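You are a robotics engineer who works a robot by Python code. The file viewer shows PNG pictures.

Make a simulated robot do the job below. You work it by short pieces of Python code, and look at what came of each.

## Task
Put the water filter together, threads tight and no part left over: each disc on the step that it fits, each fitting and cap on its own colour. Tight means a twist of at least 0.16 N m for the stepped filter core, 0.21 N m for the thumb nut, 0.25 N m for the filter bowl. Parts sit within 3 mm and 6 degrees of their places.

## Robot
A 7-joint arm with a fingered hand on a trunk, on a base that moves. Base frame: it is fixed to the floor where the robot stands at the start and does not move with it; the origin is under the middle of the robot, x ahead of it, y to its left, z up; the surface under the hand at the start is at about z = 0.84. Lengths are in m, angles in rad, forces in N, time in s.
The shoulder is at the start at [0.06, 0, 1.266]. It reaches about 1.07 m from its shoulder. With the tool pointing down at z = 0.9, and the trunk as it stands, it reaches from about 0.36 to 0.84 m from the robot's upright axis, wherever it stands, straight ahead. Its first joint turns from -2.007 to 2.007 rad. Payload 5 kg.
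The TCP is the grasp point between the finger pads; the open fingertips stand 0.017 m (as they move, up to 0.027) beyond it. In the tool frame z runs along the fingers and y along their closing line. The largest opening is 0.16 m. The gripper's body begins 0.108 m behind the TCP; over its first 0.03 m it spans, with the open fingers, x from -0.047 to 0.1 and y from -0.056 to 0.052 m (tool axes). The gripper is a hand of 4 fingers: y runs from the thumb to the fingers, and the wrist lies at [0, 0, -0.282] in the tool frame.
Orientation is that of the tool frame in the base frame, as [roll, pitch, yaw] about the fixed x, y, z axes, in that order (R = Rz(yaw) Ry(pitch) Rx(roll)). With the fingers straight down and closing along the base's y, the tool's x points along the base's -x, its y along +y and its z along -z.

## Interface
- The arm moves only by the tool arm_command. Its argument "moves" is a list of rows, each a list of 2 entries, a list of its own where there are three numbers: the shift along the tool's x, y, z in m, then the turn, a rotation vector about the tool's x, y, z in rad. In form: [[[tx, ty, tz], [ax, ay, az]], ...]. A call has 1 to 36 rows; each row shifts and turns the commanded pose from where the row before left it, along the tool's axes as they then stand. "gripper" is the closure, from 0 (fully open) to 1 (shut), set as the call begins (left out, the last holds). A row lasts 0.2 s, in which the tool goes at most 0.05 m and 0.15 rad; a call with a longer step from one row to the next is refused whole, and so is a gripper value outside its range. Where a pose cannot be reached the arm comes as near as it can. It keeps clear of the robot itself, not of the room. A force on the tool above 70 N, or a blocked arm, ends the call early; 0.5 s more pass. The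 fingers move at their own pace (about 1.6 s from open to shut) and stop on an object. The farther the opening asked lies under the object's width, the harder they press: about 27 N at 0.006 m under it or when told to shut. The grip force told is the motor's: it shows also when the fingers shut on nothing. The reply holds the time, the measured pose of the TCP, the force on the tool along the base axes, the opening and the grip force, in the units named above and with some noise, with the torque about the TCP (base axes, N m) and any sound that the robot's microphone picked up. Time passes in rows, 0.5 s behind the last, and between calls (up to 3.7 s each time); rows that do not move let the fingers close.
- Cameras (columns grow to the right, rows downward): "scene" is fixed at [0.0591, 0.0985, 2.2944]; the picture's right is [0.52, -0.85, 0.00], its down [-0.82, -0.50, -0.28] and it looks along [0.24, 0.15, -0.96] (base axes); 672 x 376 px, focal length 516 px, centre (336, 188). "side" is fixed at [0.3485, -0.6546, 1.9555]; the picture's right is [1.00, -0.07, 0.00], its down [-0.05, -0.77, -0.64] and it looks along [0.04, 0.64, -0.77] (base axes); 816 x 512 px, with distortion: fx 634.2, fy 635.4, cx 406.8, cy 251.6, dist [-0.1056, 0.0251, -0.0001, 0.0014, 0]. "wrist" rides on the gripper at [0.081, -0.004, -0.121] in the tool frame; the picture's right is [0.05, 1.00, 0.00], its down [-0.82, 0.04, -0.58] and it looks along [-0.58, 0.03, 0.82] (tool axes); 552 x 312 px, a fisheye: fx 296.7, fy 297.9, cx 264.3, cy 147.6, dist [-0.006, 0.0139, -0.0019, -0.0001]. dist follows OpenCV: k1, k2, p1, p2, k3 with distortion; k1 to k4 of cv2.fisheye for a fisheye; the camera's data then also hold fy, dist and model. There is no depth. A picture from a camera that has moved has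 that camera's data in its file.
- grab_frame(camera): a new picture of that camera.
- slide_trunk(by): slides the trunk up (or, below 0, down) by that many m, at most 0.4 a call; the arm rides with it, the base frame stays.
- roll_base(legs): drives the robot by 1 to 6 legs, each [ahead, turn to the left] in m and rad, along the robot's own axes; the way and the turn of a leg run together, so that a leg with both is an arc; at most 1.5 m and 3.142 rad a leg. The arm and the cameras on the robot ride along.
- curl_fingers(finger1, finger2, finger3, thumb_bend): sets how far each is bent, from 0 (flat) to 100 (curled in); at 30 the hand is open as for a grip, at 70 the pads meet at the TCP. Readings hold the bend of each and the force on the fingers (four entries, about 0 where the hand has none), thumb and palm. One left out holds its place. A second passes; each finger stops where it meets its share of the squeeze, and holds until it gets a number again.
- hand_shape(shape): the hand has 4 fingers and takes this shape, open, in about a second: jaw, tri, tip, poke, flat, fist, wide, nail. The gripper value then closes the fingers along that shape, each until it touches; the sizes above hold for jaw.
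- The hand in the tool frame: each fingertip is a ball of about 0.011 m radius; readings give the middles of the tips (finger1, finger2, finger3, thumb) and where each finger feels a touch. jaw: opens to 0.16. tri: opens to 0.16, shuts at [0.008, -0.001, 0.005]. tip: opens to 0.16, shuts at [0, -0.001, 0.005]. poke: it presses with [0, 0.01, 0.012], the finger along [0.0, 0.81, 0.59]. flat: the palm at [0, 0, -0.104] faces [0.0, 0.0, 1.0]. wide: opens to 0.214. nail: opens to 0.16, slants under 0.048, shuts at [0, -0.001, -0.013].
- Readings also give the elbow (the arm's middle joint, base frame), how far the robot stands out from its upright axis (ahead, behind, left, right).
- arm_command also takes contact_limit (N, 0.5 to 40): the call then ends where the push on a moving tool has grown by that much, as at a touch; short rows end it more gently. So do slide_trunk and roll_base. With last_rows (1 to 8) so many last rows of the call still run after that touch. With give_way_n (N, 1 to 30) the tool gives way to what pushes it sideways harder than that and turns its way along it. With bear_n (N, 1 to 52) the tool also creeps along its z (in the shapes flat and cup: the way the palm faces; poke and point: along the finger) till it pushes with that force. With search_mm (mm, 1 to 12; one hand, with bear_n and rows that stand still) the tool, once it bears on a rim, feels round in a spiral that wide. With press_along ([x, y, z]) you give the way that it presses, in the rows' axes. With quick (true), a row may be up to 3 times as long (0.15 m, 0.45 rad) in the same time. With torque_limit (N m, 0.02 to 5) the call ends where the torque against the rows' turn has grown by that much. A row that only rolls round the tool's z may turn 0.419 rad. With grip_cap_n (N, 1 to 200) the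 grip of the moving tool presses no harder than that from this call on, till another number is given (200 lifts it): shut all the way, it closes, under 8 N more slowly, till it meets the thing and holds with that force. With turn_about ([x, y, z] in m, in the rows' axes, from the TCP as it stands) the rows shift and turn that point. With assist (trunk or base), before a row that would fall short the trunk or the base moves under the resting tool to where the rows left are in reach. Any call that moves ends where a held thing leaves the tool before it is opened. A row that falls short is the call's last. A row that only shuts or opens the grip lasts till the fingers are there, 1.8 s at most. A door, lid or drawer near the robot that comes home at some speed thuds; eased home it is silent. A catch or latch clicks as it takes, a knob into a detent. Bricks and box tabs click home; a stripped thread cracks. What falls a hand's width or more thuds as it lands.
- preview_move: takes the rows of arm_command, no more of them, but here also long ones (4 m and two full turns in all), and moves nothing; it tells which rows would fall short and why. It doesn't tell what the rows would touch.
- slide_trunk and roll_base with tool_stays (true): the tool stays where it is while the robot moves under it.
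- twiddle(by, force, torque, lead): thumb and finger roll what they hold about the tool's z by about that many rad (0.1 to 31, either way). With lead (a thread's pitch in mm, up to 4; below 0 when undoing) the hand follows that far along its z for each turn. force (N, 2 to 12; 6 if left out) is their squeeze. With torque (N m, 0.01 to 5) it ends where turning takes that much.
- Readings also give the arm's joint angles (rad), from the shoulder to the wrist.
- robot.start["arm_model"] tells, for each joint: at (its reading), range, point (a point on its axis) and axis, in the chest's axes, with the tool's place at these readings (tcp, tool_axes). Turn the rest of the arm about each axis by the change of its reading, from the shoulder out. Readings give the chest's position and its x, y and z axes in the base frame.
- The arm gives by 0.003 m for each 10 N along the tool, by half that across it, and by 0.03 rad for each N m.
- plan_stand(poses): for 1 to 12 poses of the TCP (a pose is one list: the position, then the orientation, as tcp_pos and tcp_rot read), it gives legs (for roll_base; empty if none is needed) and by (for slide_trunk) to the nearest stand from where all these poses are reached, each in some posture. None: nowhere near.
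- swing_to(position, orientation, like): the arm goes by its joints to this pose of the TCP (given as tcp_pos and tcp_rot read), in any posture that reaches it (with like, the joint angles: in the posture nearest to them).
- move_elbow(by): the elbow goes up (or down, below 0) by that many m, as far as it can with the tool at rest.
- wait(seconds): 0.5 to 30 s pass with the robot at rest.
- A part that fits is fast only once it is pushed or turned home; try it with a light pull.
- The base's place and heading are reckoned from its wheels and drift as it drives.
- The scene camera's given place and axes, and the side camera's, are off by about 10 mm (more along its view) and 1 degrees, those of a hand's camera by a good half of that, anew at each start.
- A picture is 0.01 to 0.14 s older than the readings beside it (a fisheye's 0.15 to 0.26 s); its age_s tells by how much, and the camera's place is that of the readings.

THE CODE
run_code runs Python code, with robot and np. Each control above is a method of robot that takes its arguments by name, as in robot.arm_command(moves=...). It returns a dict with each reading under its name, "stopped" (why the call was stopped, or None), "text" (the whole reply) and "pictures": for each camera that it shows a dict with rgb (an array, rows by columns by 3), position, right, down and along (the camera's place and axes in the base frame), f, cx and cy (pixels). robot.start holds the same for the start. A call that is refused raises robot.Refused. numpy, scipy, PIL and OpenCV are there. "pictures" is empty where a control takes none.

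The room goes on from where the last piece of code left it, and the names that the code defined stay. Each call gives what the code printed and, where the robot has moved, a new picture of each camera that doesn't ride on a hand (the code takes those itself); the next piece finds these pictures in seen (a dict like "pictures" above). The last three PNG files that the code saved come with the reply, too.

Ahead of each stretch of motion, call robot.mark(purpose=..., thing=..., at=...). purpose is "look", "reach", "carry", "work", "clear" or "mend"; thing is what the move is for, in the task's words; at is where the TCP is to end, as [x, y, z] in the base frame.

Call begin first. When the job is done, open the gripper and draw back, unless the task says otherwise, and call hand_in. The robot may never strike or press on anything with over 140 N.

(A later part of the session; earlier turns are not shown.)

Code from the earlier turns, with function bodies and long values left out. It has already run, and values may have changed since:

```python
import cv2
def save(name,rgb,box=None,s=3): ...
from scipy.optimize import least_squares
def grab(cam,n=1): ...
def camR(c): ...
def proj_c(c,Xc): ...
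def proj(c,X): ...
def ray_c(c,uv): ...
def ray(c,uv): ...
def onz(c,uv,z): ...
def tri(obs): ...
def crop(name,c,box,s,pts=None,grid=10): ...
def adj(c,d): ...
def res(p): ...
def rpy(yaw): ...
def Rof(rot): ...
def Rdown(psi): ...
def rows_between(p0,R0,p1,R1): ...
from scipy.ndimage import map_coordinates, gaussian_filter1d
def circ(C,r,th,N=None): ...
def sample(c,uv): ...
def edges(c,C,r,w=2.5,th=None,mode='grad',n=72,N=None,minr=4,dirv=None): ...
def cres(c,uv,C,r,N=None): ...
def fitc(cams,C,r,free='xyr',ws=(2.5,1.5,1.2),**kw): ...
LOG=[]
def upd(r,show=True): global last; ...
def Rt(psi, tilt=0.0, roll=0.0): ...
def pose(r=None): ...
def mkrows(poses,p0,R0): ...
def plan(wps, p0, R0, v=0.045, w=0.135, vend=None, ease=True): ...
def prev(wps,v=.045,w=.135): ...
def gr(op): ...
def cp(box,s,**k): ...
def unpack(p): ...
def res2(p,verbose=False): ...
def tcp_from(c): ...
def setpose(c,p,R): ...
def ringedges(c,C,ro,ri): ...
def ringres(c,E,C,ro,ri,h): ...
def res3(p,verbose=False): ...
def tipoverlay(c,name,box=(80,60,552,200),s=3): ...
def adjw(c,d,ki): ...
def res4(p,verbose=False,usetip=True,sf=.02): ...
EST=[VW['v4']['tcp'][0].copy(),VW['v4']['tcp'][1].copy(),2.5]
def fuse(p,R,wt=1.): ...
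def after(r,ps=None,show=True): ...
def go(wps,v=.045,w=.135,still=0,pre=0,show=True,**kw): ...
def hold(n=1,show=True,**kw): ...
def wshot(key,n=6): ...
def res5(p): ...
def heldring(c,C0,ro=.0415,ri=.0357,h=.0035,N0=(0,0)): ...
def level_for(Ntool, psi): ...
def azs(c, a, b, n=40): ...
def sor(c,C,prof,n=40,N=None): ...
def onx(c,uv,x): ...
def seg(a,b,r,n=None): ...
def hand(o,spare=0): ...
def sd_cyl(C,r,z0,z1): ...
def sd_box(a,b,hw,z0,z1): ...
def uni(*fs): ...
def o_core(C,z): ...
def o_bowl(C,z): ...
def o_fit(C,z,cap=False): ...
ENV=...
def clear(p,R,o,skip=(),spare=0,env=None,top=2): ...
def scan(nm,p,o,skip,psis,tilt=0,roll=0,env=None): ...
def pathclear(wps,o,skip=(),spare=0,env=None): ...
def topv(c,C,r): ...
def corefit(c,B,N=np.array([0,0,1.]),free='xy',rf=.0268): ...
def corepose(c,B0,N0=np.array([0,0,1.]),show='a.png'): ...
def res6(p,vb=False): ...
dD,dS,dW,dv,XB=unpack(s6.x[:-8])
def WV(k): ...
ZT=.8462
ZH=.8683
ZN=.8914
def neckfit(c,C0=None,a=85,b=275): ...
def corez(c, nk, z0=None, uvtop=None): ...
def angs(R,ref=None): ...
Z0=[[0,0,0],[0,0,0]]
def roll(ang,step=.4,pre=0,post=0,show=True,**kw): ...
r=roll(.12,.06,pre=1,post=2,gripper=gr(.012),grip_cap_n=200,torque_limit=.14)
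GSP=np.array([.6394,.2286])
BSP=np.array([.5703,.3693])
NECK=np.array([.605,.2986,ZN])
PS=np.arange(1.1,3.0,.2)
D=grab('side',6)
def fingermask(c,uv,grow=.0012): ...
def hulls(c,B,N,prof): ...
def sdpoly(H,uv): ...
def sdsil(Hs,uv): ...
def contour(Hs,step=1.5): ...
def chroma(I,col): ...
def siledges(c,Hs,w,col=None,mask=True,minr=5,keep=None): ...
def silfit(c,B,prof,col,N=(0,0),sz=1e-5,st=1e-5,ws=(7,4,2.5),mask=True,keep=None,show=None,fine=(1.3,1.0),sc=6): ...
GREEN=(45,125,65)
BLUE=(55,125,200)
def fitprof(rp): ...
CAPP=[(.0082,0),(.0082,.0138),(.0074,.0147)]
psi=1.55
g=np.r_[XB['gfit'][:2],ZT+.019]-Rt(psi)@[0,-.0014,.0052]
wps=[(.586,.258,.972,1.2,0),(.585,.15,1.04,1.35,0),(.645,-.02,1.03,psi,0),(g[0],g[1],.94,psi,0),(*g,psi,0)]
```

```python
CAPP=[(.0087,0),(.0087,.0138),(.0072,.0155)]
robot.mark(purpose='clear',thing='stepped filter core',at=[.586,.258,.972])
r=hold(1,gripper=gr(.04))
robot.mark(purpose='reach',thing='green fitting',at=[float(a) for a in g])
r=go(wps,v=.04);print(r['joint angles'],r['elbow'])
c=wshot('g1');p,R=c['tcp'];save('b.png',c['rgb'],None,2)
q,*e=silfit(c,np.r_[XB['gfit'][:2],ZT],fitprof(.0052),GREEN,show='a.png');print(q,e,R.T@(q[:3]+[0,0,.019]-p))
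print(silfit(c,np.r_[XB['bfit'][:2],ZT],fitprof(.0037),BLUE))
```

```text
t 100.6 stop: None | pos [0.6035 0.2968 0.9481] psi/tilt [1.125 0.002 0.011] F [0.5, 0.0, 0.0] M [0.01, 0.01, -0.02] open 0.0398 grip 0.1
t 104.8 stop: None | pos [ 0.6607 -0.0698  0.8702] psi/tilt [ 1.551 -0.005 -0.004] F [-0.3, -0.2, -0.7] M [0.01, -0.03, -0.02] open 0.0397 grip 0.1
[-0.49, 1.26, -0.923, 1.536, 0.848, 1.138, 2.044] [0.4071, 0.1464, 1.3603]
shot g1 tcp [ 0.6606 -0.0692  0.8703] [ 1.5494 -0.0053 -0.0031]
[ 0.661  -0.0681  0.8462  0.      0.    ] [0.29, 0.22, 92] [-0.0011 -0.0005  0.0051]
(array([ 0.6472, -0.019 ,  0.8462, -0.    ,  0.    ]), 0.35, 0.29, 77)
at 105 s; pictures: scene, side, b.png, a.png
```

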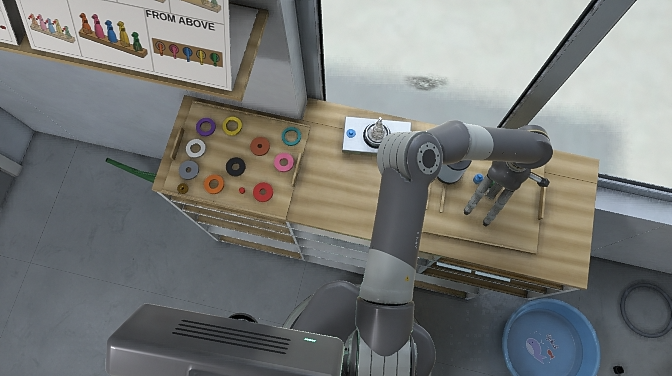

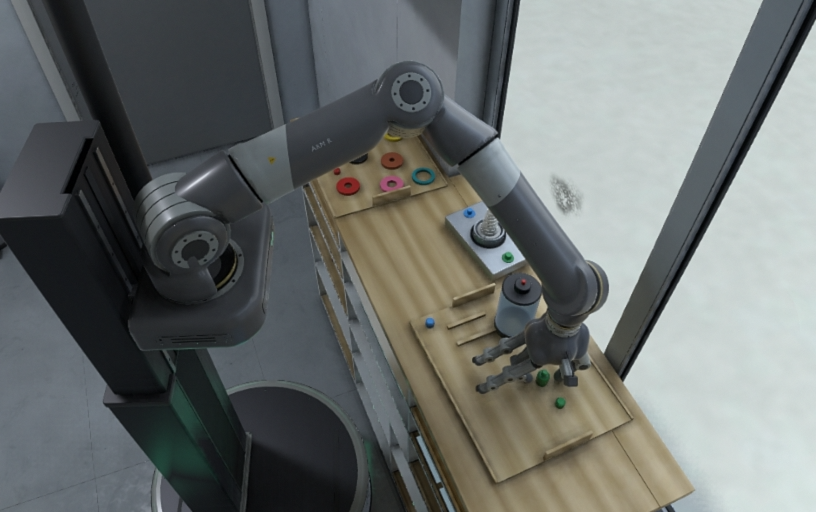

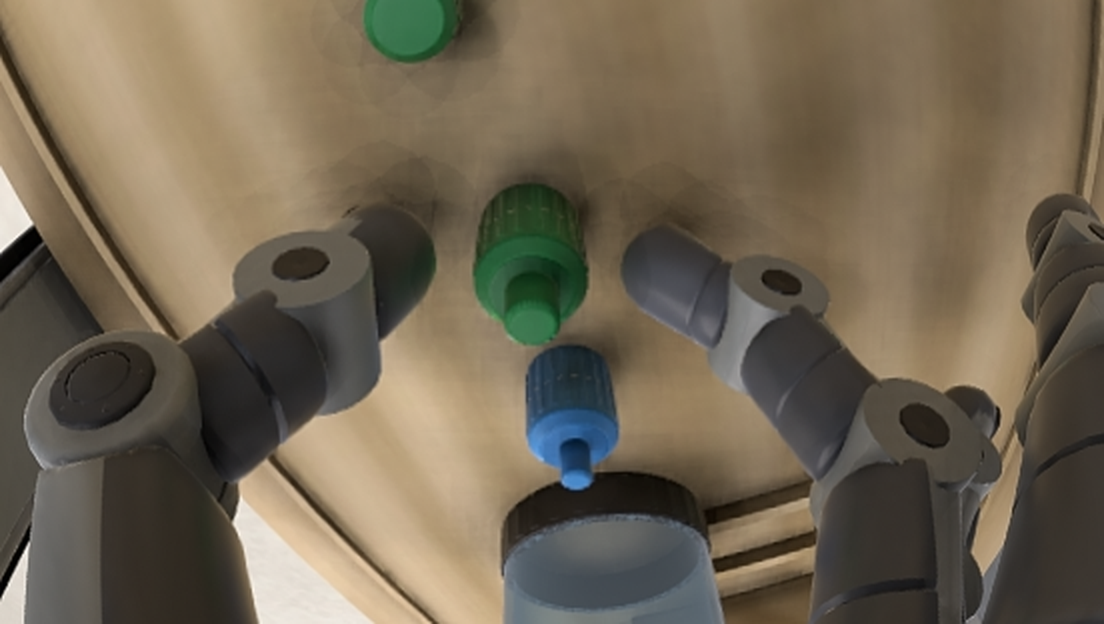

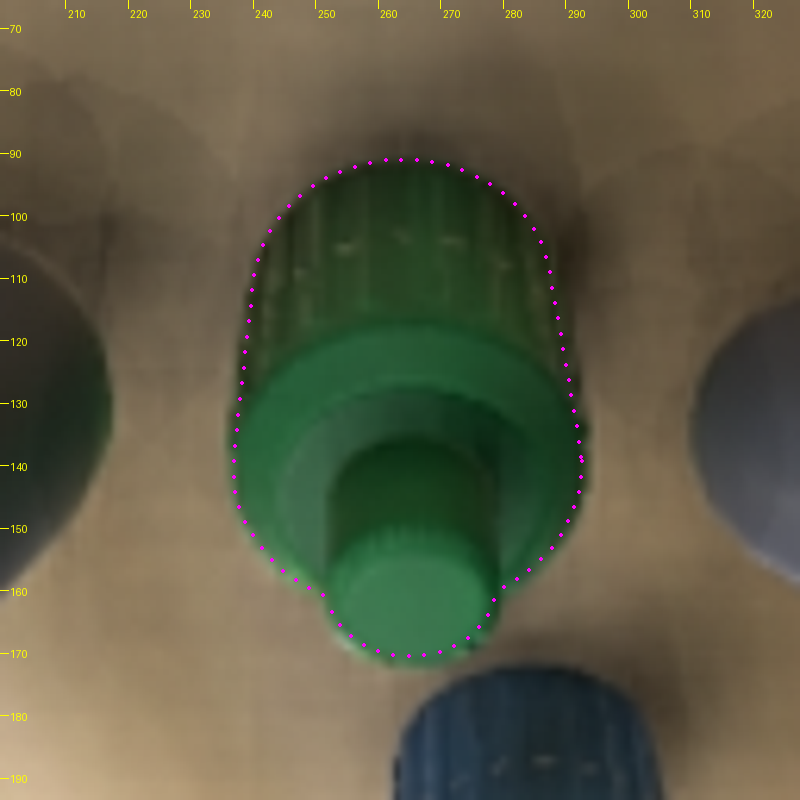

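```python
def fitprofile(c,B,mk,x0,col,sig,**kw):
    x=np.r_[B[:2],x0].astype(float);xx=x.copy();N=np.array([0,0,1.])
    for w in(2.5,1.5,1.2):
        E=siledges(c,hulls(c,np.r_[x[:2],B[2]],N,mk(*x[2:])),w,col if w>2 else None,**kw)
        f=lambda y:np.r_[sdsil(hulls(c,np.r_[y[:2]*1e-3,B[2]],N,mk(*(y[2:]*1e-3))),E),(y[2:]-xx[2:]*1e3)/np.array(sig)*.3]
        jac=lambda y:np.array([(f(y+.03*e)-f(y))/.03 for e in np.eye(len(y))]).T
        s=least_squares(f,x*1e3,jac,loss='cauchy',f_scale=.4,max_nfev=15);x=s.x*1e-3
    return x,np.median(abs(s.fun))
mk=lambda Rb,h1,rp,ht:[(Rb,0),(Rb,h1),(Rb-.003,h1+.003),(rp,h1+.003),(rp,ht-.001),(rp-.001,ht)]
xg=fitprofile(c,q[:3],mk,[.012,.0252,.0052,.0395],GREEN,[1,1,1,1]);print(xg)
xb=fitprofile(c,np.r_[.6472,-.019,ZT],mk,[.012,.0252,.0037,.0395],BLUE,[1,1,1,1]);print(xb)
print(fitprofile(WV('v4'),np.r_[.6622,-.0683,ZT],mk,[.012,.0252,.0052,.0395],GREEN,[1,1,1,1]))
GF=mk(*xg[0][2:]);BF=mk(*xg[0][2:4],xb[0][4],xg[0][5])
Bt=R.T@(np.r_[xg[0][:2],ZT]-p);print(Bt)
r=hold(1,gripper=gr(.015));print(r['finger forces'],r.get('touch'))
psi=1.5;T=np.r_[GSP,ZH+.014+.008]-Rt(psi)@Bt;p=EST[0].copy()
wps=[(p[0],p[1],.93,1.55,0),(.655,-.04,1.02,1.53,0),(.635,.07,1.045,psi,0),(T[0],T[1]-.02,1.01,psi,0),(T[0],T[1],.95,psi,0),(*T,psi,0)]
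del ENV['gfit'];print(pathclear(wps,.024,[],1),pathclear(wps,.024,[],0))
```

```text
(array([ 0.6608, -0.0675,  0.0124,  0.0237,  0.0054,  0.039 ]), np.float64(0.24531177612021793))
(array([ 0.6473, -0.0182,  0.0125,  0.0243,  0.0039,  0.0393]), np.float64(0.14415181156618928))
(array([ 0.6628, -0.068 ,  0.0123,  0.0237,  0.0054,  0.0385]), np.float64(0.12587348743470272))
[-0.0018 -0.0003  0.0241]
t 106.1 stop: None | pos [ 0.6606 -0.0698  0.8703] psi/tilt [ 1.551 -0.005 -0.004] F [-0.9, 0.6, -0.4] M [0.01, 0.02, -0.01] open 0.0203 grip 24.5
[0.0, 21.6, 0.1, 0.0, 21.5, 0.1] [None, [-0.0003, 0.0122, 0.005], None, [0.0002, -0.0106, 0.0039]]
((20.8, 'th', 'glass'), array([0.639, 0.227, 0.943])) ((20.8, 'th', 'glass'), array([0.639, 0.227, 0.943]))
at 106 s; pictures: scene, side
```

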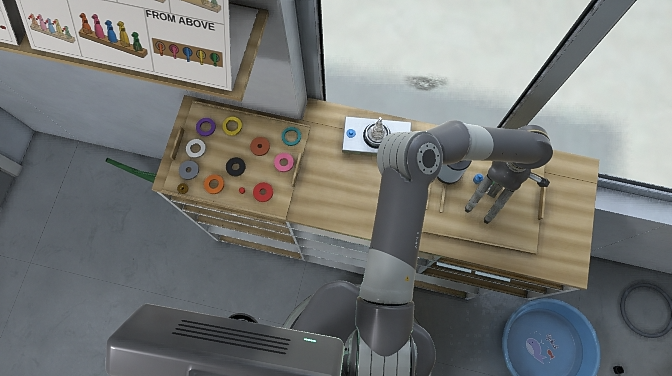

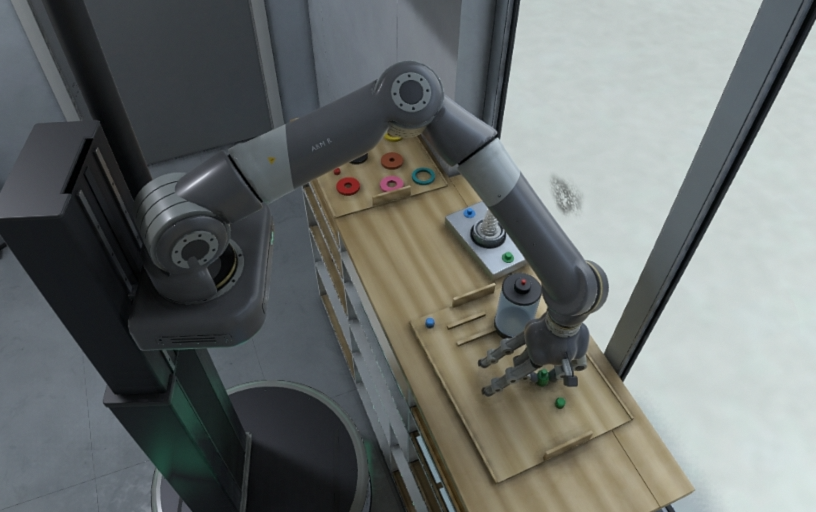

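```python
robot.mark(purpose='carry',thing='green fitting',at=[float(T[0]),float(T[1]),float(ZH+.025)])
r=go(wps,v=.04,still=1);print(r['joint angles'],r['elbow'],r['finger forces'])
c=wshot('g2');p,R=c['tcp'];save('b.png',c['rgb'],None,2)
SPP=lambda rs:[(.0143,0),(.0143,.0008),(rs,.0008),(rs,.0135)]
for k in('v8','v10'):
    print(fitprofile(WV(k),np.r_[GSP,ZH],lambda a,b:[(a,0),(a,.0008),(.007,.0008),(.007,b)],[.0143,.0135],GREEN,[1,1]),fitprofile(WV(k),np.r_[BSP,ZH],lambda a,b:[(a,0),(a,.0008),(.0055,.0008),(.0055,b)],[.0143,.0135],BLUE,[1,1]))
crop('c.png',c,(215,50,315,185),8)
```

```text
t 109.5 stop: None | pos [0.6386 0.2278 0.9156] psi/tilt [ 1.497  0.005 -0.001] F [-0.4, -0.6, 0.0] M [0.02, -0.03, 0.02] open 0.0203 grip 22.1
[-1.002, 1.253, -1.026, 1.496, 0.815, 1.279, 2.555] [0.2908, 0.2982, 1.3682] [0.0, 20.3, 0.0, 0.0, 20.4, 0.0]
shot g2 tcp [0.6386 0.2277 0.9148] [ 1.496   0.0051 -0.0001]
(array([0.6397, 0.2281, 0.0142, 0.0134]), np.float64(0.09524607672280183)) (array([0.5705, 0.3696, 0.0142, 0.0136]), np.float64(0.09360683876229814))
(array([0.6403, 0.2277, 0.0143, 0.0137]), np.float64(0.10070248824676042)) (array([0.5705, 0.3702, 0.0144, 0.0135]), np.float64(0.10864677567596459))
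at 110 s; pictures: scene, side, b.png, c.png
```

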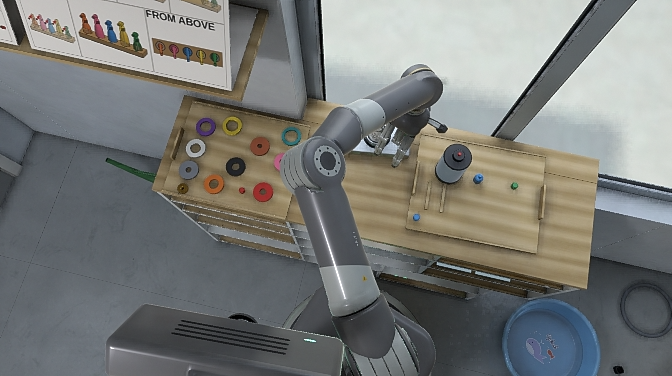

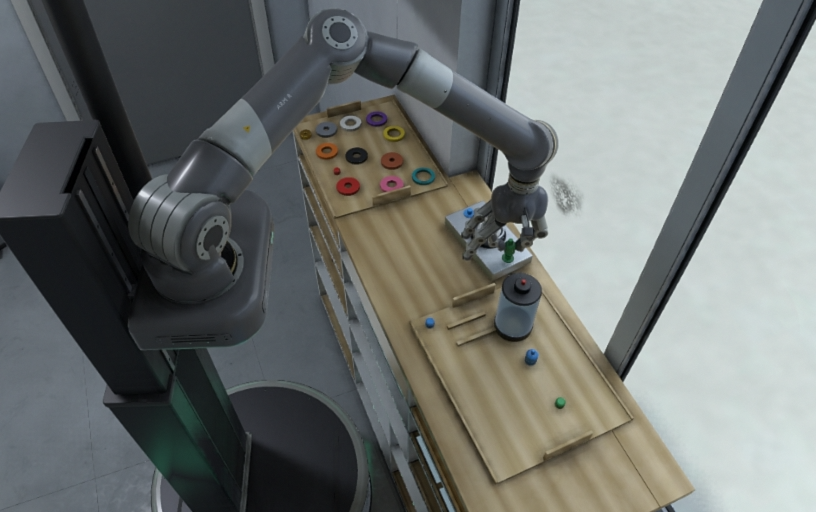

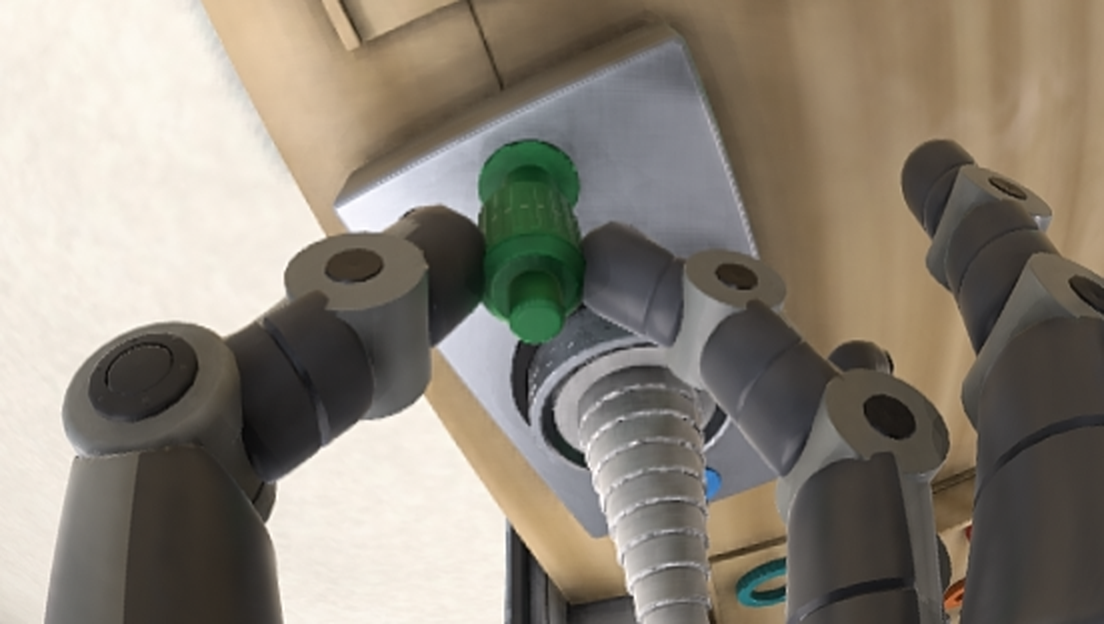

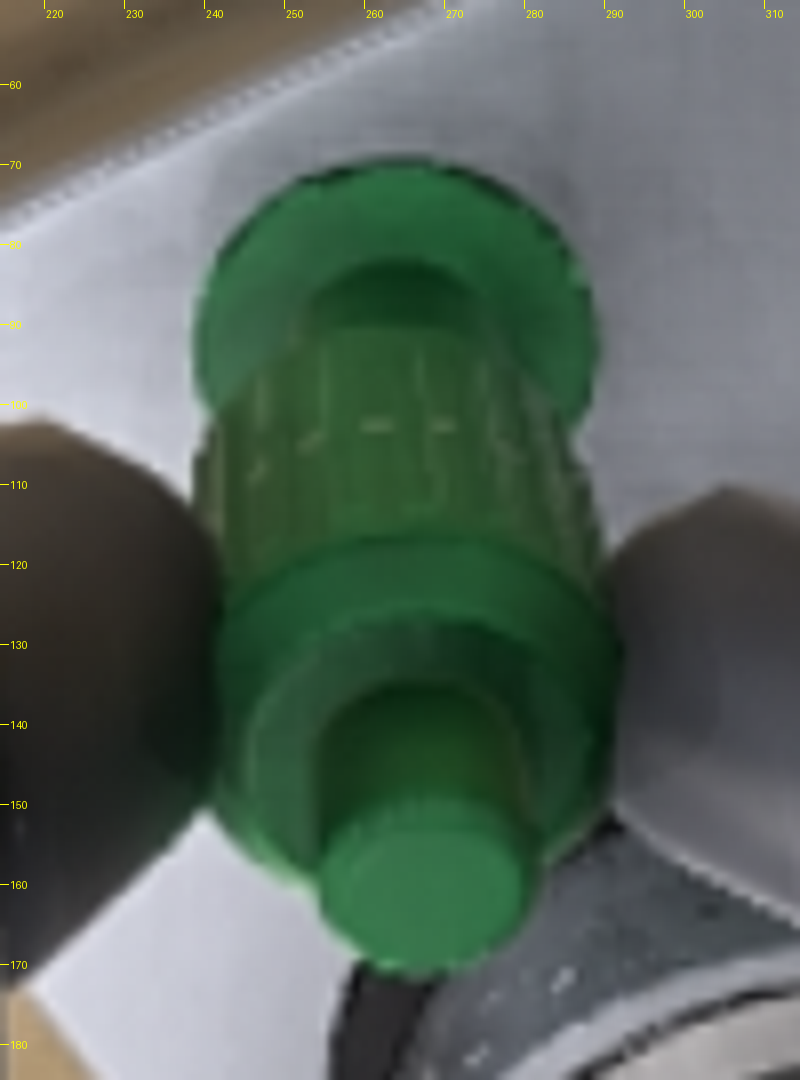

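```python
def nvec(q): N=np.r_[q[3:5],1];return N/np.linalg.norm(N)
def notin(Hs,m=1.5): return lambda P,Nn: sdsil(Hs,P)>m
q,*e=silfit(c,p+R@Bt,GF,None,sz=.0004,st=.2,ws=(),fine=(3,2,1.3,1.0),show='a.png');print('held',q,e,R.T@(q[:3]-p))
Hs=hulls(c,q[:3],nvec(q),GF)
s,*e=silfit(c,np.r_[GSP,ZH],SPP(.007),GREEN,ws=(4,2.5),keep=notin(Hs),show='b.png');print('spigot',s,e)
N=nvec(q);print('delta',s[:2]-q[:2],'tilt tool',R.T@N)
```

```text
held [ 0.6397  0.2292  0.8907 -0.0466 -0.0134] [0.25, -0.02, 77] [-0.0014 -0.001   0.0241]
spigot [ 0.6389  0.2288  0.8683 -0.     -0.    ] [0.16, -0.06, 63]
delta [-0.0008 -0.0004] tilt tool [ 0.0117  0.0455 -0.9989]
at 110 s; pictures: a.png, b.png
```

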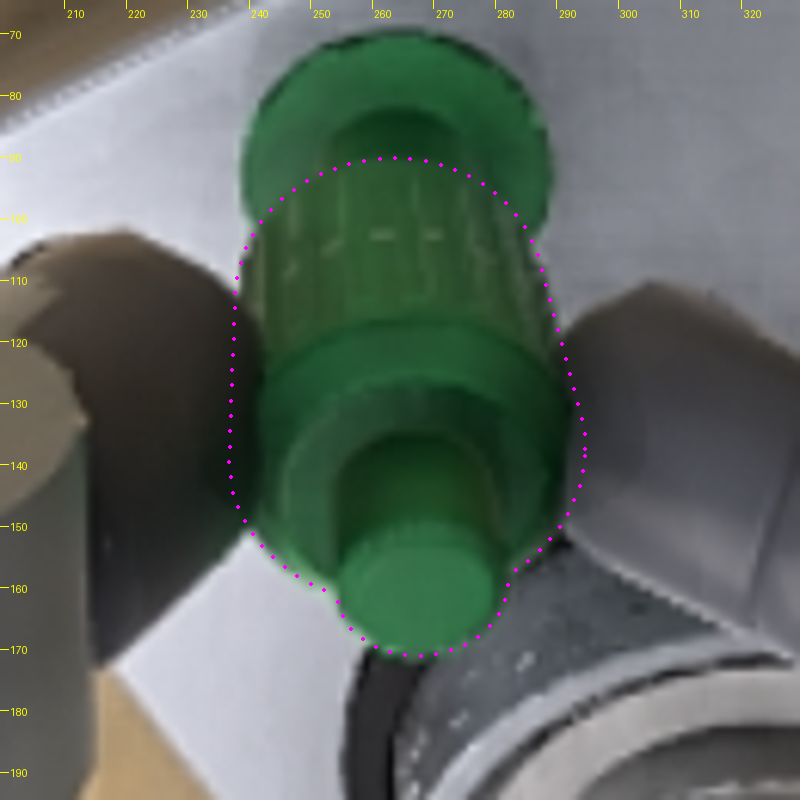

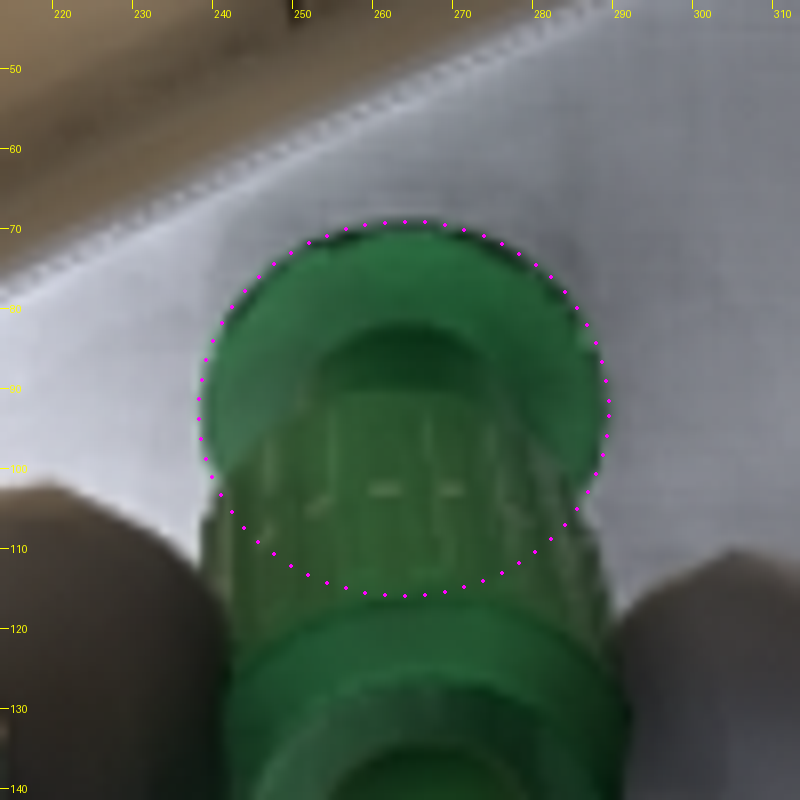

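```python
Nt=R.T@N;Bt=R.T@(q[:3]-p);psi=angs(R)[0];tl,rl=level_for(Nt,psi);tl*=.7;rl*=.85;print(tl,rl)
T=np.r_[s[:2],ZH+.0155]-Rt(psi,tl,rl)@Bt
print(clear(T-[0,0,.015],Rt(psi,tl,rl),.024,['head'],1))
robot.mark(purpose='work',thing='green fitting',at=[float(T[0]),float(T[1]),float(T[2]-.015)])
r=go([(*T,psi,tl,rl),(T[0],T[1],T[2]-.017,psi,tl,rl)],v=.003,w=.02,contact_limit=5);print(r['text'])
print('foot z',(EST[0]+EST[1]@Bt))
```

```text
-0.008189852981478049 -0.0386912451265528
[(18.4, 'f3', 'core'), (18.8, 'th', 'glass')]
t 112.2 stop: stopped in row 10: the force on the tool changed by as much as was asked; the commanded pose now lies on the row's line, as far along as the tool got | pos [0.6409 0.2283 0.8944] psi/tilt [ 1.499 -0.01  -0.039] F [0.3, -0.2, 1.5] M [0.0, 0.01, -0.03] open 0.0203 grip 22.9
clock: 112.2
tcp_pos: [0.6409, 0.2283, 0.8944]
tcp_rot: [3.103, -0.01, -1.643]
contact_force: [0.3, -0.2, 1.5]
moment: [0.0, 0.01, -0.03]
opening: 0.0203
grasp_force: 22.9
shape: tip
bend: [27.0, 66.0, 27.0, 65.0]
finger forces: [0.0, 21.1, 0.0, 0.0, 21.0, 0.1]
fingertips: [[0.0301, 0.095, 0.0042], [-0.0002, 0.0182, 0.0049], [-0.0295, 0.0952, 0.0048], [0.0004, -0.0203, 0.0027]]
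touch: [-, [0.0005, 0.0116, 0.0046], -, [-0.0004, -0.0119, 0.0044]]
joint angles: [-0.97, 1.299, -1.005, 1.431, 0.789, 1.312, 2.574]
elbow: [0.2989, 0.292, 1.3506]
joints allow a turn about the tool's z of: [0.698, -6.283]
trunk travel left (down, up): [-0.875, 0.115]
robot x, y, heading: [-0.0012, 0.0051, 0.001]
stands out: [0.72, 0.302, 0.377, 0.345]
chest position: [0.0003, -0.0011, 1.2658]
chest axes: [[1.0, 0.0, 0.0], [0.0, 1.0, -0.0002], [0.0, 0.0002, 1.0]]
heard: snap
stopped in row 10: the force on the tool changed by as much as was asked; the commanded pose now lies on the row's line, as far along as the tool got
foot z [0.6411 0.2295 0.8703]
at 112 s; pictures: scene, side
```

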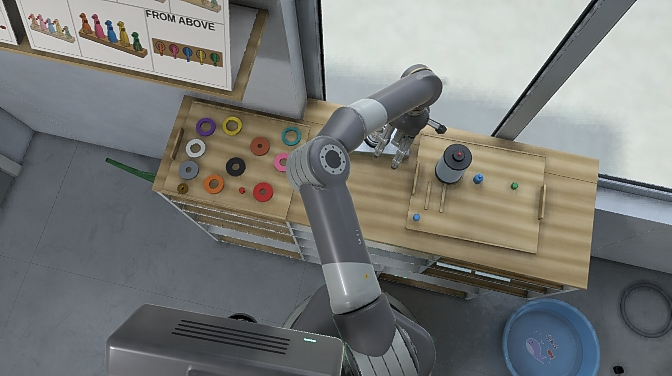

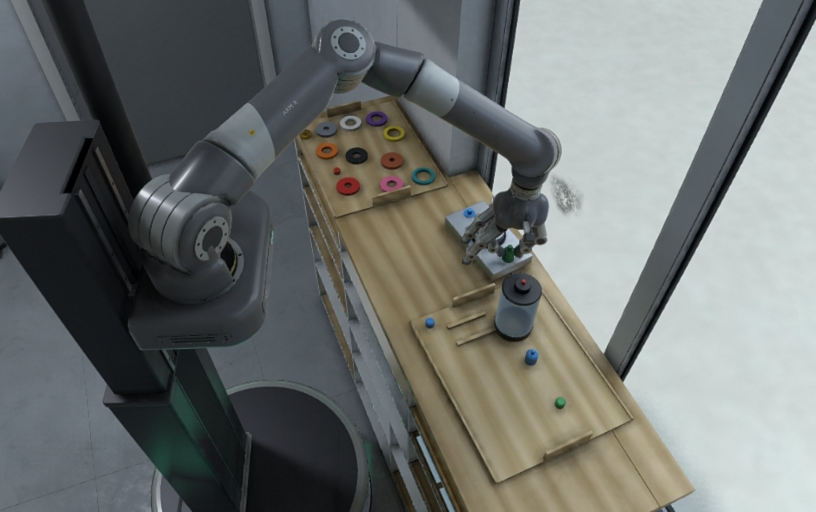

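```python
r=hold(3,bear_n=10);print(r.get('sound'),r.get('heard'),r.get('mean force'),'foot',EST[0]+EST[1]@Bt)
p=EST[0].copy();a=angs(EST[1])
r=go([(p[0],p[1],p[2]+.0012,*a)],v=.001,still=2);print(r.get('heard'),r.get('mean force'),'foot',EST[0]+EST[1]@Bt)
c=wshot('g3');p,R=c['tcp'];crop('a.png',c,(215,50,315,185),6)
q,*e=silfit(c,p+R@Bt,GF,None,sz=.0004,st=.2,ws=(),fine=(3,2,1.3,1.0));print('held',q,e,R.T@(q[:3]-p))
```

```text
t 113.3 stop: None | pos [0.6394 0.2278 0.8948] psi/tilt [ 1.497 -0.009 -0.037] F [0.3, -0.4, 10.5] M [0.01, -0.01, 0.0] open 0.0204 grip 24.3
None None [0.86, 0.23, 7.77] foot [0.6403 0.2292 0.8705]
t 114.5 stop: None | pos [0.6393 0.2278 0.895 ] psi/tilt [ 1.497 -0.009 -0.037] F [1.1, 0.1, 7.9] M [0.03, -0.05, -0.01] open 0.0202 grip 22.6
None [1.15, 0.56, 8.3] foot [0.6399 0.2291 0.8712]
shot g3 tcp [0.6395 0.2278 0.8949] [ 1.496  -0.0086 -0.0367]
held [ 0.6396  0.2293  0.8711 -0.0004 -0.0137] [0.19, 0.09, 84] [-0.0017 -0.0009  0.0237]
at 115 s; pictures: scene, side, a.png
```

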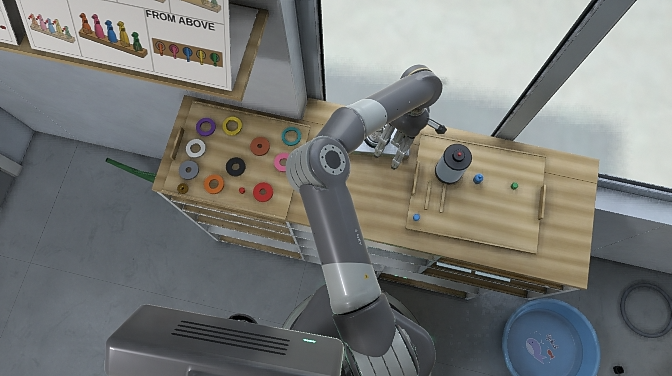

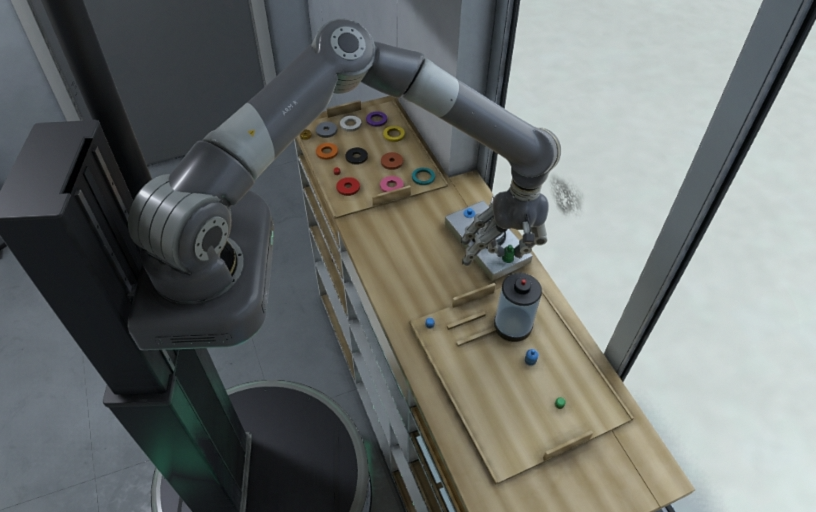

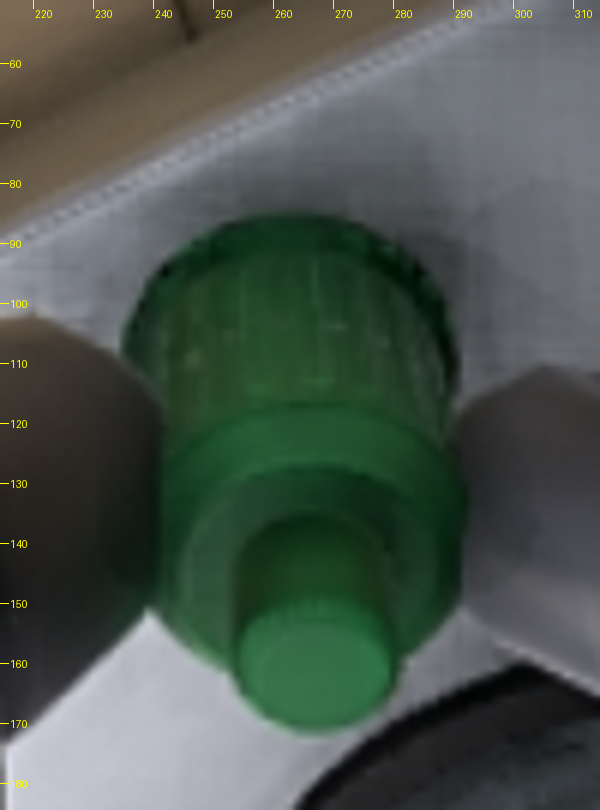

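```python
p=EST[0].copy();a=angs(EST[1])
r=after(robot.arm_command(moves=[[[0,0,-.0036],[0,0,0]],Z0,Z0]));print(r.get('heard'),r.get('mean force'),[k for k in r])
ZF=.8698
ENV['gfit']=o_fit(GSP,ZF)
psi=1.62;tl=.12;BFp=np.array([.6474,-.0188]);g=np.r_[BFp,ZT+.019]-Rt(psi,tl)@[0,-.0012,.0048]
wps=[(p[0],p[1]-.002,.95,1.5,0),(.638,.19,1.015,1.52,0),(.64,.07,1.04,1.58,.06),(g[0],g[1]-.012,1.01,psi,tl),(g[0],g[1]-.006,.94,psi,tl),(*g,psi,tl)]
print(pathclear(wps,.04,['bfit','gfit','head']),clear(g,Rt(psi,tl),.04,['bfit'],1));prev(wps)
```

```text
t 115.2 stop: None | pos [0.6393 0.2282 0.896 ] psi/tilt [ 1.497 -0.01  -0.041] F [0.8, -0.3, 1.4] M [0.02, -0.03, -0.01] open 0.0202 grip 22.9
None [0.23, -0.13, 1.73] ['stopped', 'text', 'clock', 'tcp_pos', 'tcp_rot', 'contact_force', 'mean force', 'moment', 'opening', 'grasp_force', 'shape', 'bend', 'finger forces', 'fingertips', 'touch', 'joint angles', 'elbow', "joints allow a turn about the tool's z of", 'trunk travel left (down, up)', 'robot x, y, heading', 'stands out', 'chest position', 'chest axes', 'pictures']
((15.6, 'th', 'glass'), array([0.639, 0.228, 0.903])) [(16.0, 'box', 'bowl'), (17.2, 'palm', 'bowl')]
13 every row is in reach
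at 115 s; pictures: scene, side
```

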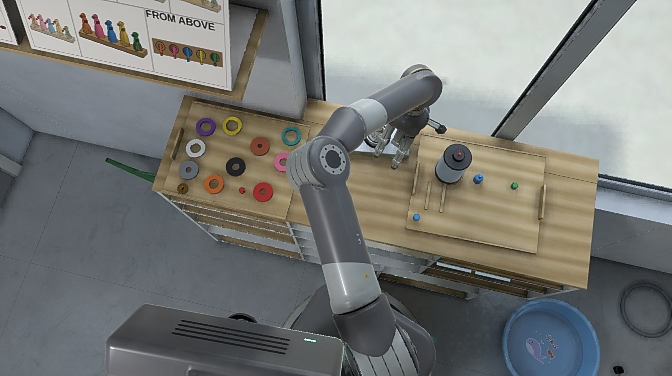

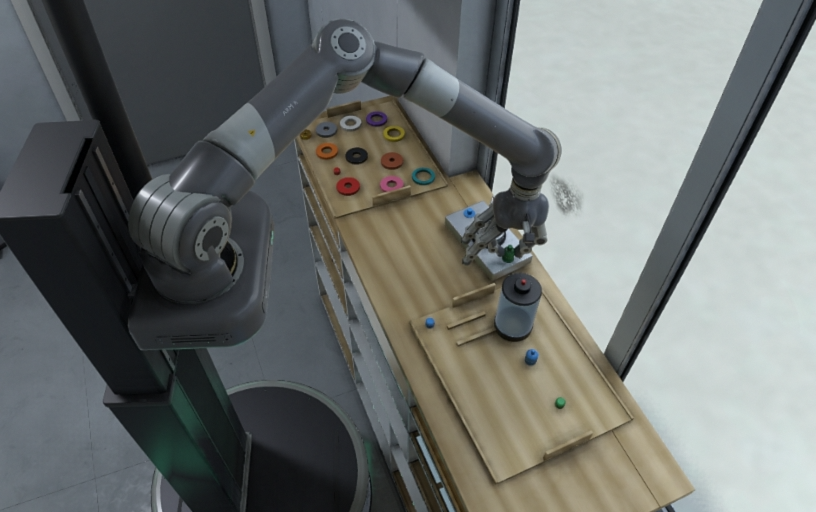

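```python
print([(l['clock'],[x for x in l['text'].split('\n') if 'heard' in x]) for l in LOG if 'heard' in l['text']])
_upd=upd
def upd(r,show=True):
    _upd(r,show)
    if 'heard' in r['text']: print('   ***',[x for x in r['text'].split('\n') if 'heard' in x])
    return r
r=after(robot.arm_command(moves=[[[0,0,-.003],[0,0,0]],Z0,Z0]));print(r.get('mean force'))
assert r['mean force'][2]<-1.5
robot.mark(purpose='clear',thing='green fitting',at=[float(p[0]),float(p[1]),.95])
r=hold(1,gripper=gr(.04))
robot.mark(purpose='reach',thing='blue fitting',at=[float(a) for a in g])
wps[-1]=(g[0],g[1],g[2]+.0005,psi,tl)
r=go(wps,v=.04);print(r['joint angles'],r['elbow'])
c=wshot('b1');p,R=c['tcp'];save('b.png',c['rgb'],None,2)
q,*e=silfit(c,np.r_[BFp,ZT],BF,BLUE,show='a.png');print(q,e,R.T@(q[:3]+[0,0,.019]-p))
```

```text
[(112.2, ['heard: snap'])]
t 116.0 stop: None | pos [0.6393 0.2282 0.8964] psi/tilt [ 1.497 -0.01  -0.041] F [0.2, -0.2, -5.0] M [0.02, 0.03, 0.02] open 0.0202 grip 22.3
[0.21, -0.7, -3.63]
t 117.9 stop: None | pos [0.6394 0.2284 0.8962] psi/tilt [ 1.497 -0.01  -0.041] F [0.4, 0.4, 0.5] M [0.01, 0.01, 0.01] open 0.0414 grip 0.0
t 121.2 stop: None | pos [ 0.6474 -0.0189  0.87  ] psi/tilt [1.625 0.123 0.005] F [-0.2, 0.8, -1.6] M [0.0, -0.02, 0.02] open 0.0417 grip 0.1
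[-0.496, 1.201, -0.852, 1.597, 0.897, 1.161, 1.913] [0.3966, 0.1508, 1.3782]
shot b1 tcp [ 0.6467 -0.0186  0.8702] [1.6242 0.1236 0.0048]
[ 0.6482 -0.0193  0.8462 -0.     -0.    ] [0.33, -0.07, 143] [ 0.0013 -0.0015  0.0048]
at 121 s; pictures: scene, side, b.png, a.png
```

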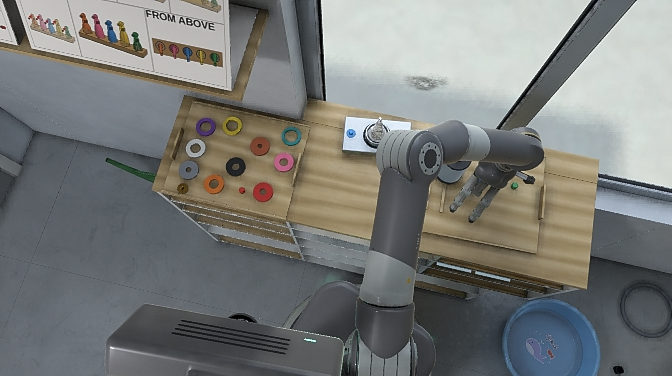

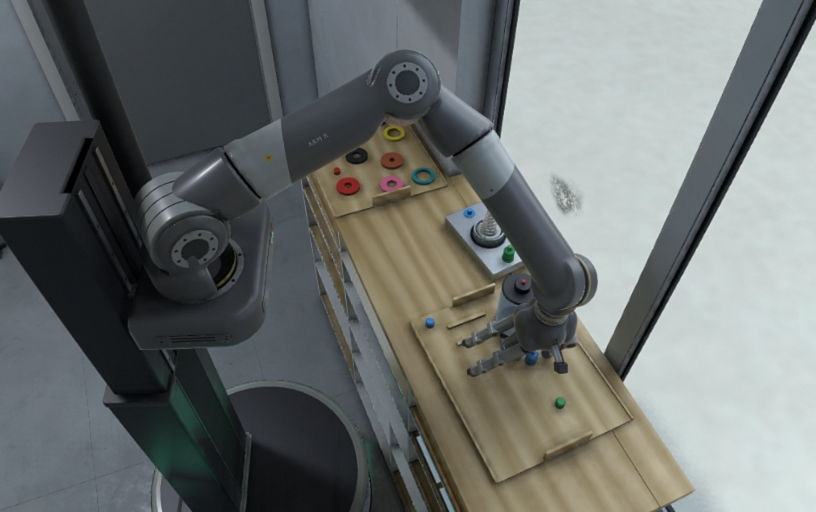

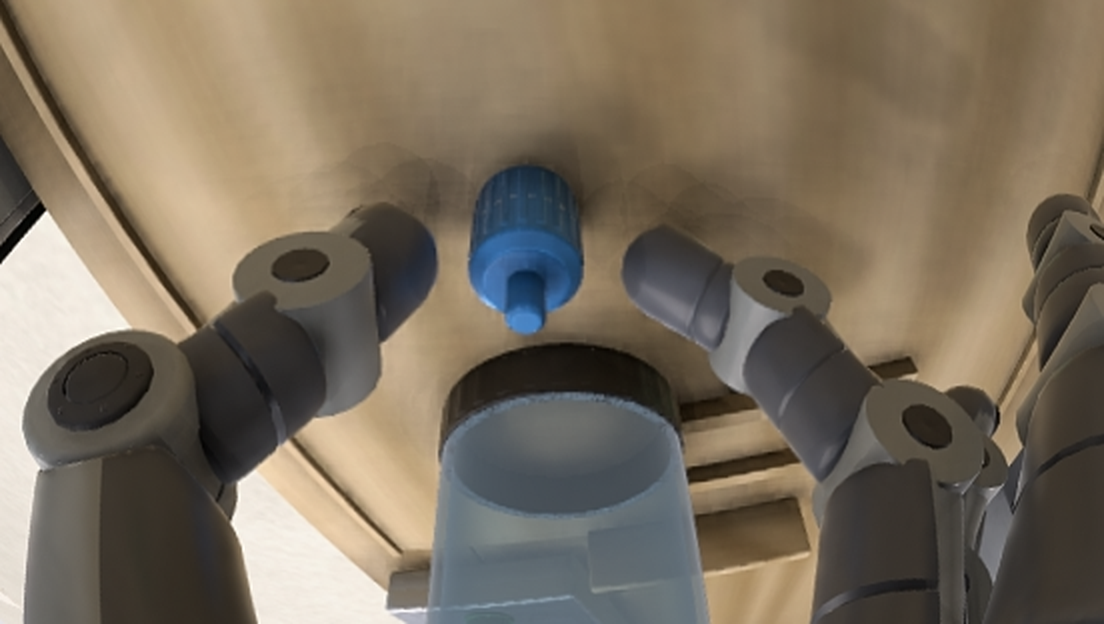

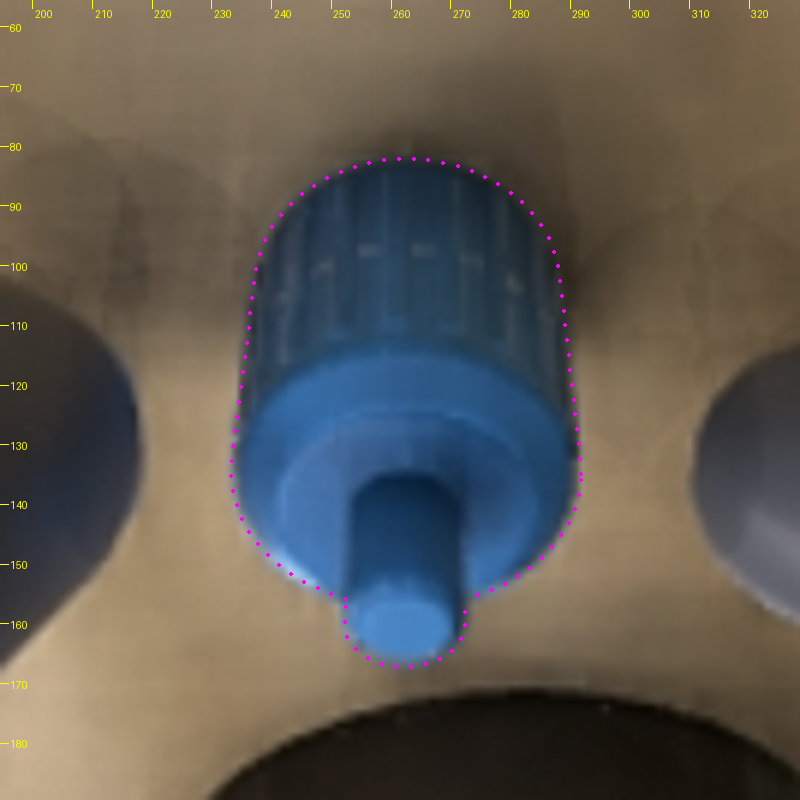

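```python
Bt=R.T@(q[:3]-p);tl=angs(R)[1]
r=hold(1,gripper=gr(.015));print(r['finger forces'],r.get('touch'))
del ENV['bfit']
BSP=np.array([.5705,.3697])
for a in(1.2,1.3,1.4,1.5,1.6):
    print(a,[clear(np.r_[BSP,ZF]-Rt(a,tl,-.035)@Bt,Rt(a,tl,-.035),o,['head'],sp,top=2) for o,sp in((.022,1),(.036,0))])
psi=1.45;T=np.r_[BSP,ZH+.014+.008]-Rt(psi,tl,-.03)@Bt;p=EST[0].copy()
wps=[(p[0],p[1]-.006,.94,1.62,tl),(p[0]-.005,p[1]-.008,1.025,1.6,tl),(.605,.14,1.05,1.5,tl),(.577,.33,1.04,psi,tl,-.03),(T[0],T[1]+.003,.97,psi,tl,-.03),(*T,psi,tl,-.03)]
print(pathclear(wps,.024,[],1),pathclear(wps,.024,[],0));prev(wps)
```

```text
t 122.5 stop: None | pos [ 0.6476 -0.0188  0.8701] psi/tilt [1.625 0.123 0.005] F [-0.1, -0.6, 0.7] M [-0.02, 0.03, 0.01] open 0.0219 grip 26.9
[0.1, 24.1, 0.0, 0.0, 24.1, 0.0] [None, [0.0006, 0.0124, 0.0051], None, [-0.0001, -0.0111, 0.0031]]
1.2 [[(5.2, 'palm', 'core'), (13.7, 'th', 'neck')], [(5.2, 'palm', 'core'), (12.0, 'th', 'neck')]]
1.3 [[(4.5, 'palm', 'core'), (16.0, 'th', 'neck')], [(4.5, 'palm', 'core'), (14.9, 'th', 'neck')]]
1.4 [[(5.4, 'palm', 'core'), (18.6, 'th', 'neck')], [(5.4, 'palm', 'core'), (17.9, 'th', 'neck')]]
1.5 [[(7.7, 'palm', 'core'), (20.1, 'cam', 'core')], [(7.7, 'palm', 'core'), (20.1, 'cam', 'core')]]
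1.6 [[(10.7, 'palm', 'core'), (12.8, 'cam', 'core')], [(10.7, 'palm', 'core'), (12.8, 'cam', 'core')]]
((20.0, 'f3', 'bowl'), array([ 0.647, -0.02 ,  0.877])) ((20.0, 'f3', 'bowl'), array([ 0.647, -0.02 ,  0.877]))
16 every row is in reach
at 123 s; pictures: scene, side
```

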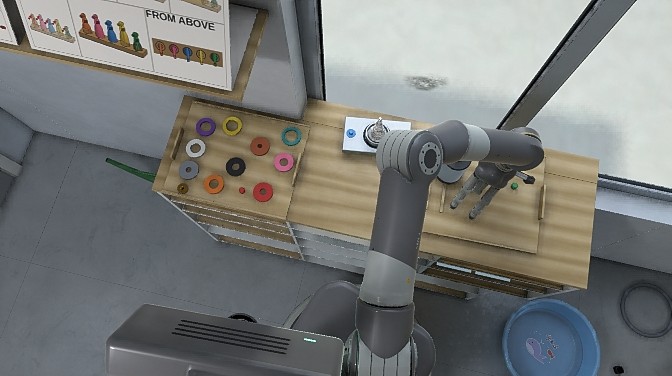

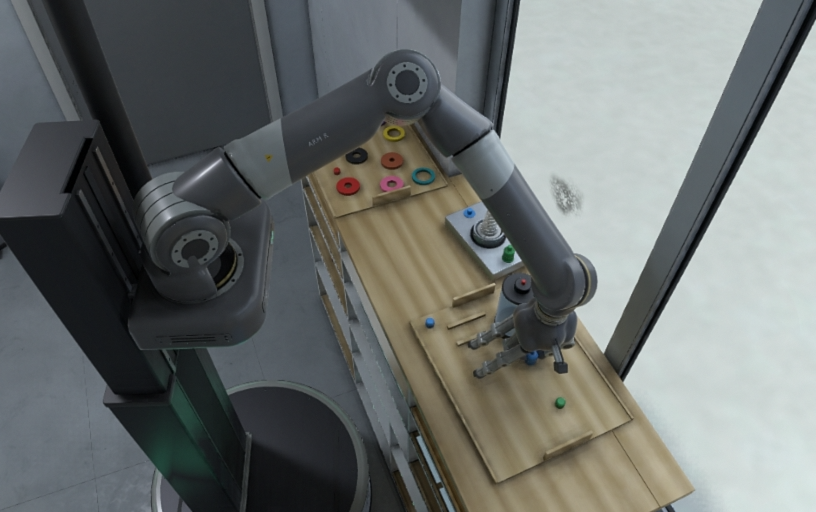

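```python
psi=1.55;T=np.r_[BSP,ZH+.014+.008]-Rt(psi,tl,-.03)@Bt
wps=[(p[0],p[1]-.006,.94,1.62,tl),(p[0]-.005,p[1]-.008,1.025,1.6,tl),(.605,.14,1.05,psi,tl),(.577,.33,1.04,psi,tl,-.03),(T[0],T[1]+.003,.97,psi,tl,-.03),(*T,psi,tl,-.03)]
print(pathclear(wps,.024,[],1))
robot.mark(purpose='carry',thing='blue fitting',at=[float(T[0]),float(T[1]),float(T[2]-.02)])
r=go(wps,v=.04,still=1);print(r['joint angles'],r['elbow'],r['finger forces'])
c=wshot('b2');p,R=c['tcp'];save('c.png',c['rgb'],None,2)
q,*e=silfit(c,p+R@Bt,BF,None,sz=.0004,st=.2,ws=(),fine=(3,2,1.3,1.0),show='a.png');print('held',q,e,R.T@(q[:3]-p),Bt)
Hs=hulls(c,q[:3],nvec(q),BF)
s,*e=silfit(c,np.r_[BSP,ZH],SPP(.0055),BLUE,ws=(6,4,2.5),keep=notin(Hs),show='b.png');print('spigot',s,e)
N=nvec(q);print('delta',s[:2]-q[:2],'tilt tool',R.T@N)
```

```text
((20.0, 'f3', 'bowl'), array([ 0.647, -0.02 ,  0.877]))
t 126.8 stop: None | pos [0.5699 0.3712 0.9134] psi/tilt [ 1.553  0.122 -0.036] F [0.2, 0.7, -0.1] M [0.03, 0.04, 0.0] open 0.0218 grip 26.8
[-1.182, 1.21, -0.963, 1.511, 0.89, 1.271, 2.651] [0.2318, 0.3291, 1.3806] [0.0, 23.7, 0.0, 0.1, 23.8, 0.0]
shot b2 tcp [0.5698 0.371  0.914 ] [ 1.5522  0.122  -0.0351]
held [ 0.5697  0.3709  0.8906  0.0119 -0.0158] [0.18, 0.08, 94] [ 0.0029 -0.0007  0.0233] [ 0.0037 -0.0014  0.0237]
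spigot [ 0.5711  0.3699  0.8683 -0.     -0.    ] [0.23, -0.15, 62]
delta [ 0.0014 -0.001 ] tilt tool [-0.1062  0.0227 -0.9941]
at 127 s; pictures: scene, side, c.png, a.png, b.png
```

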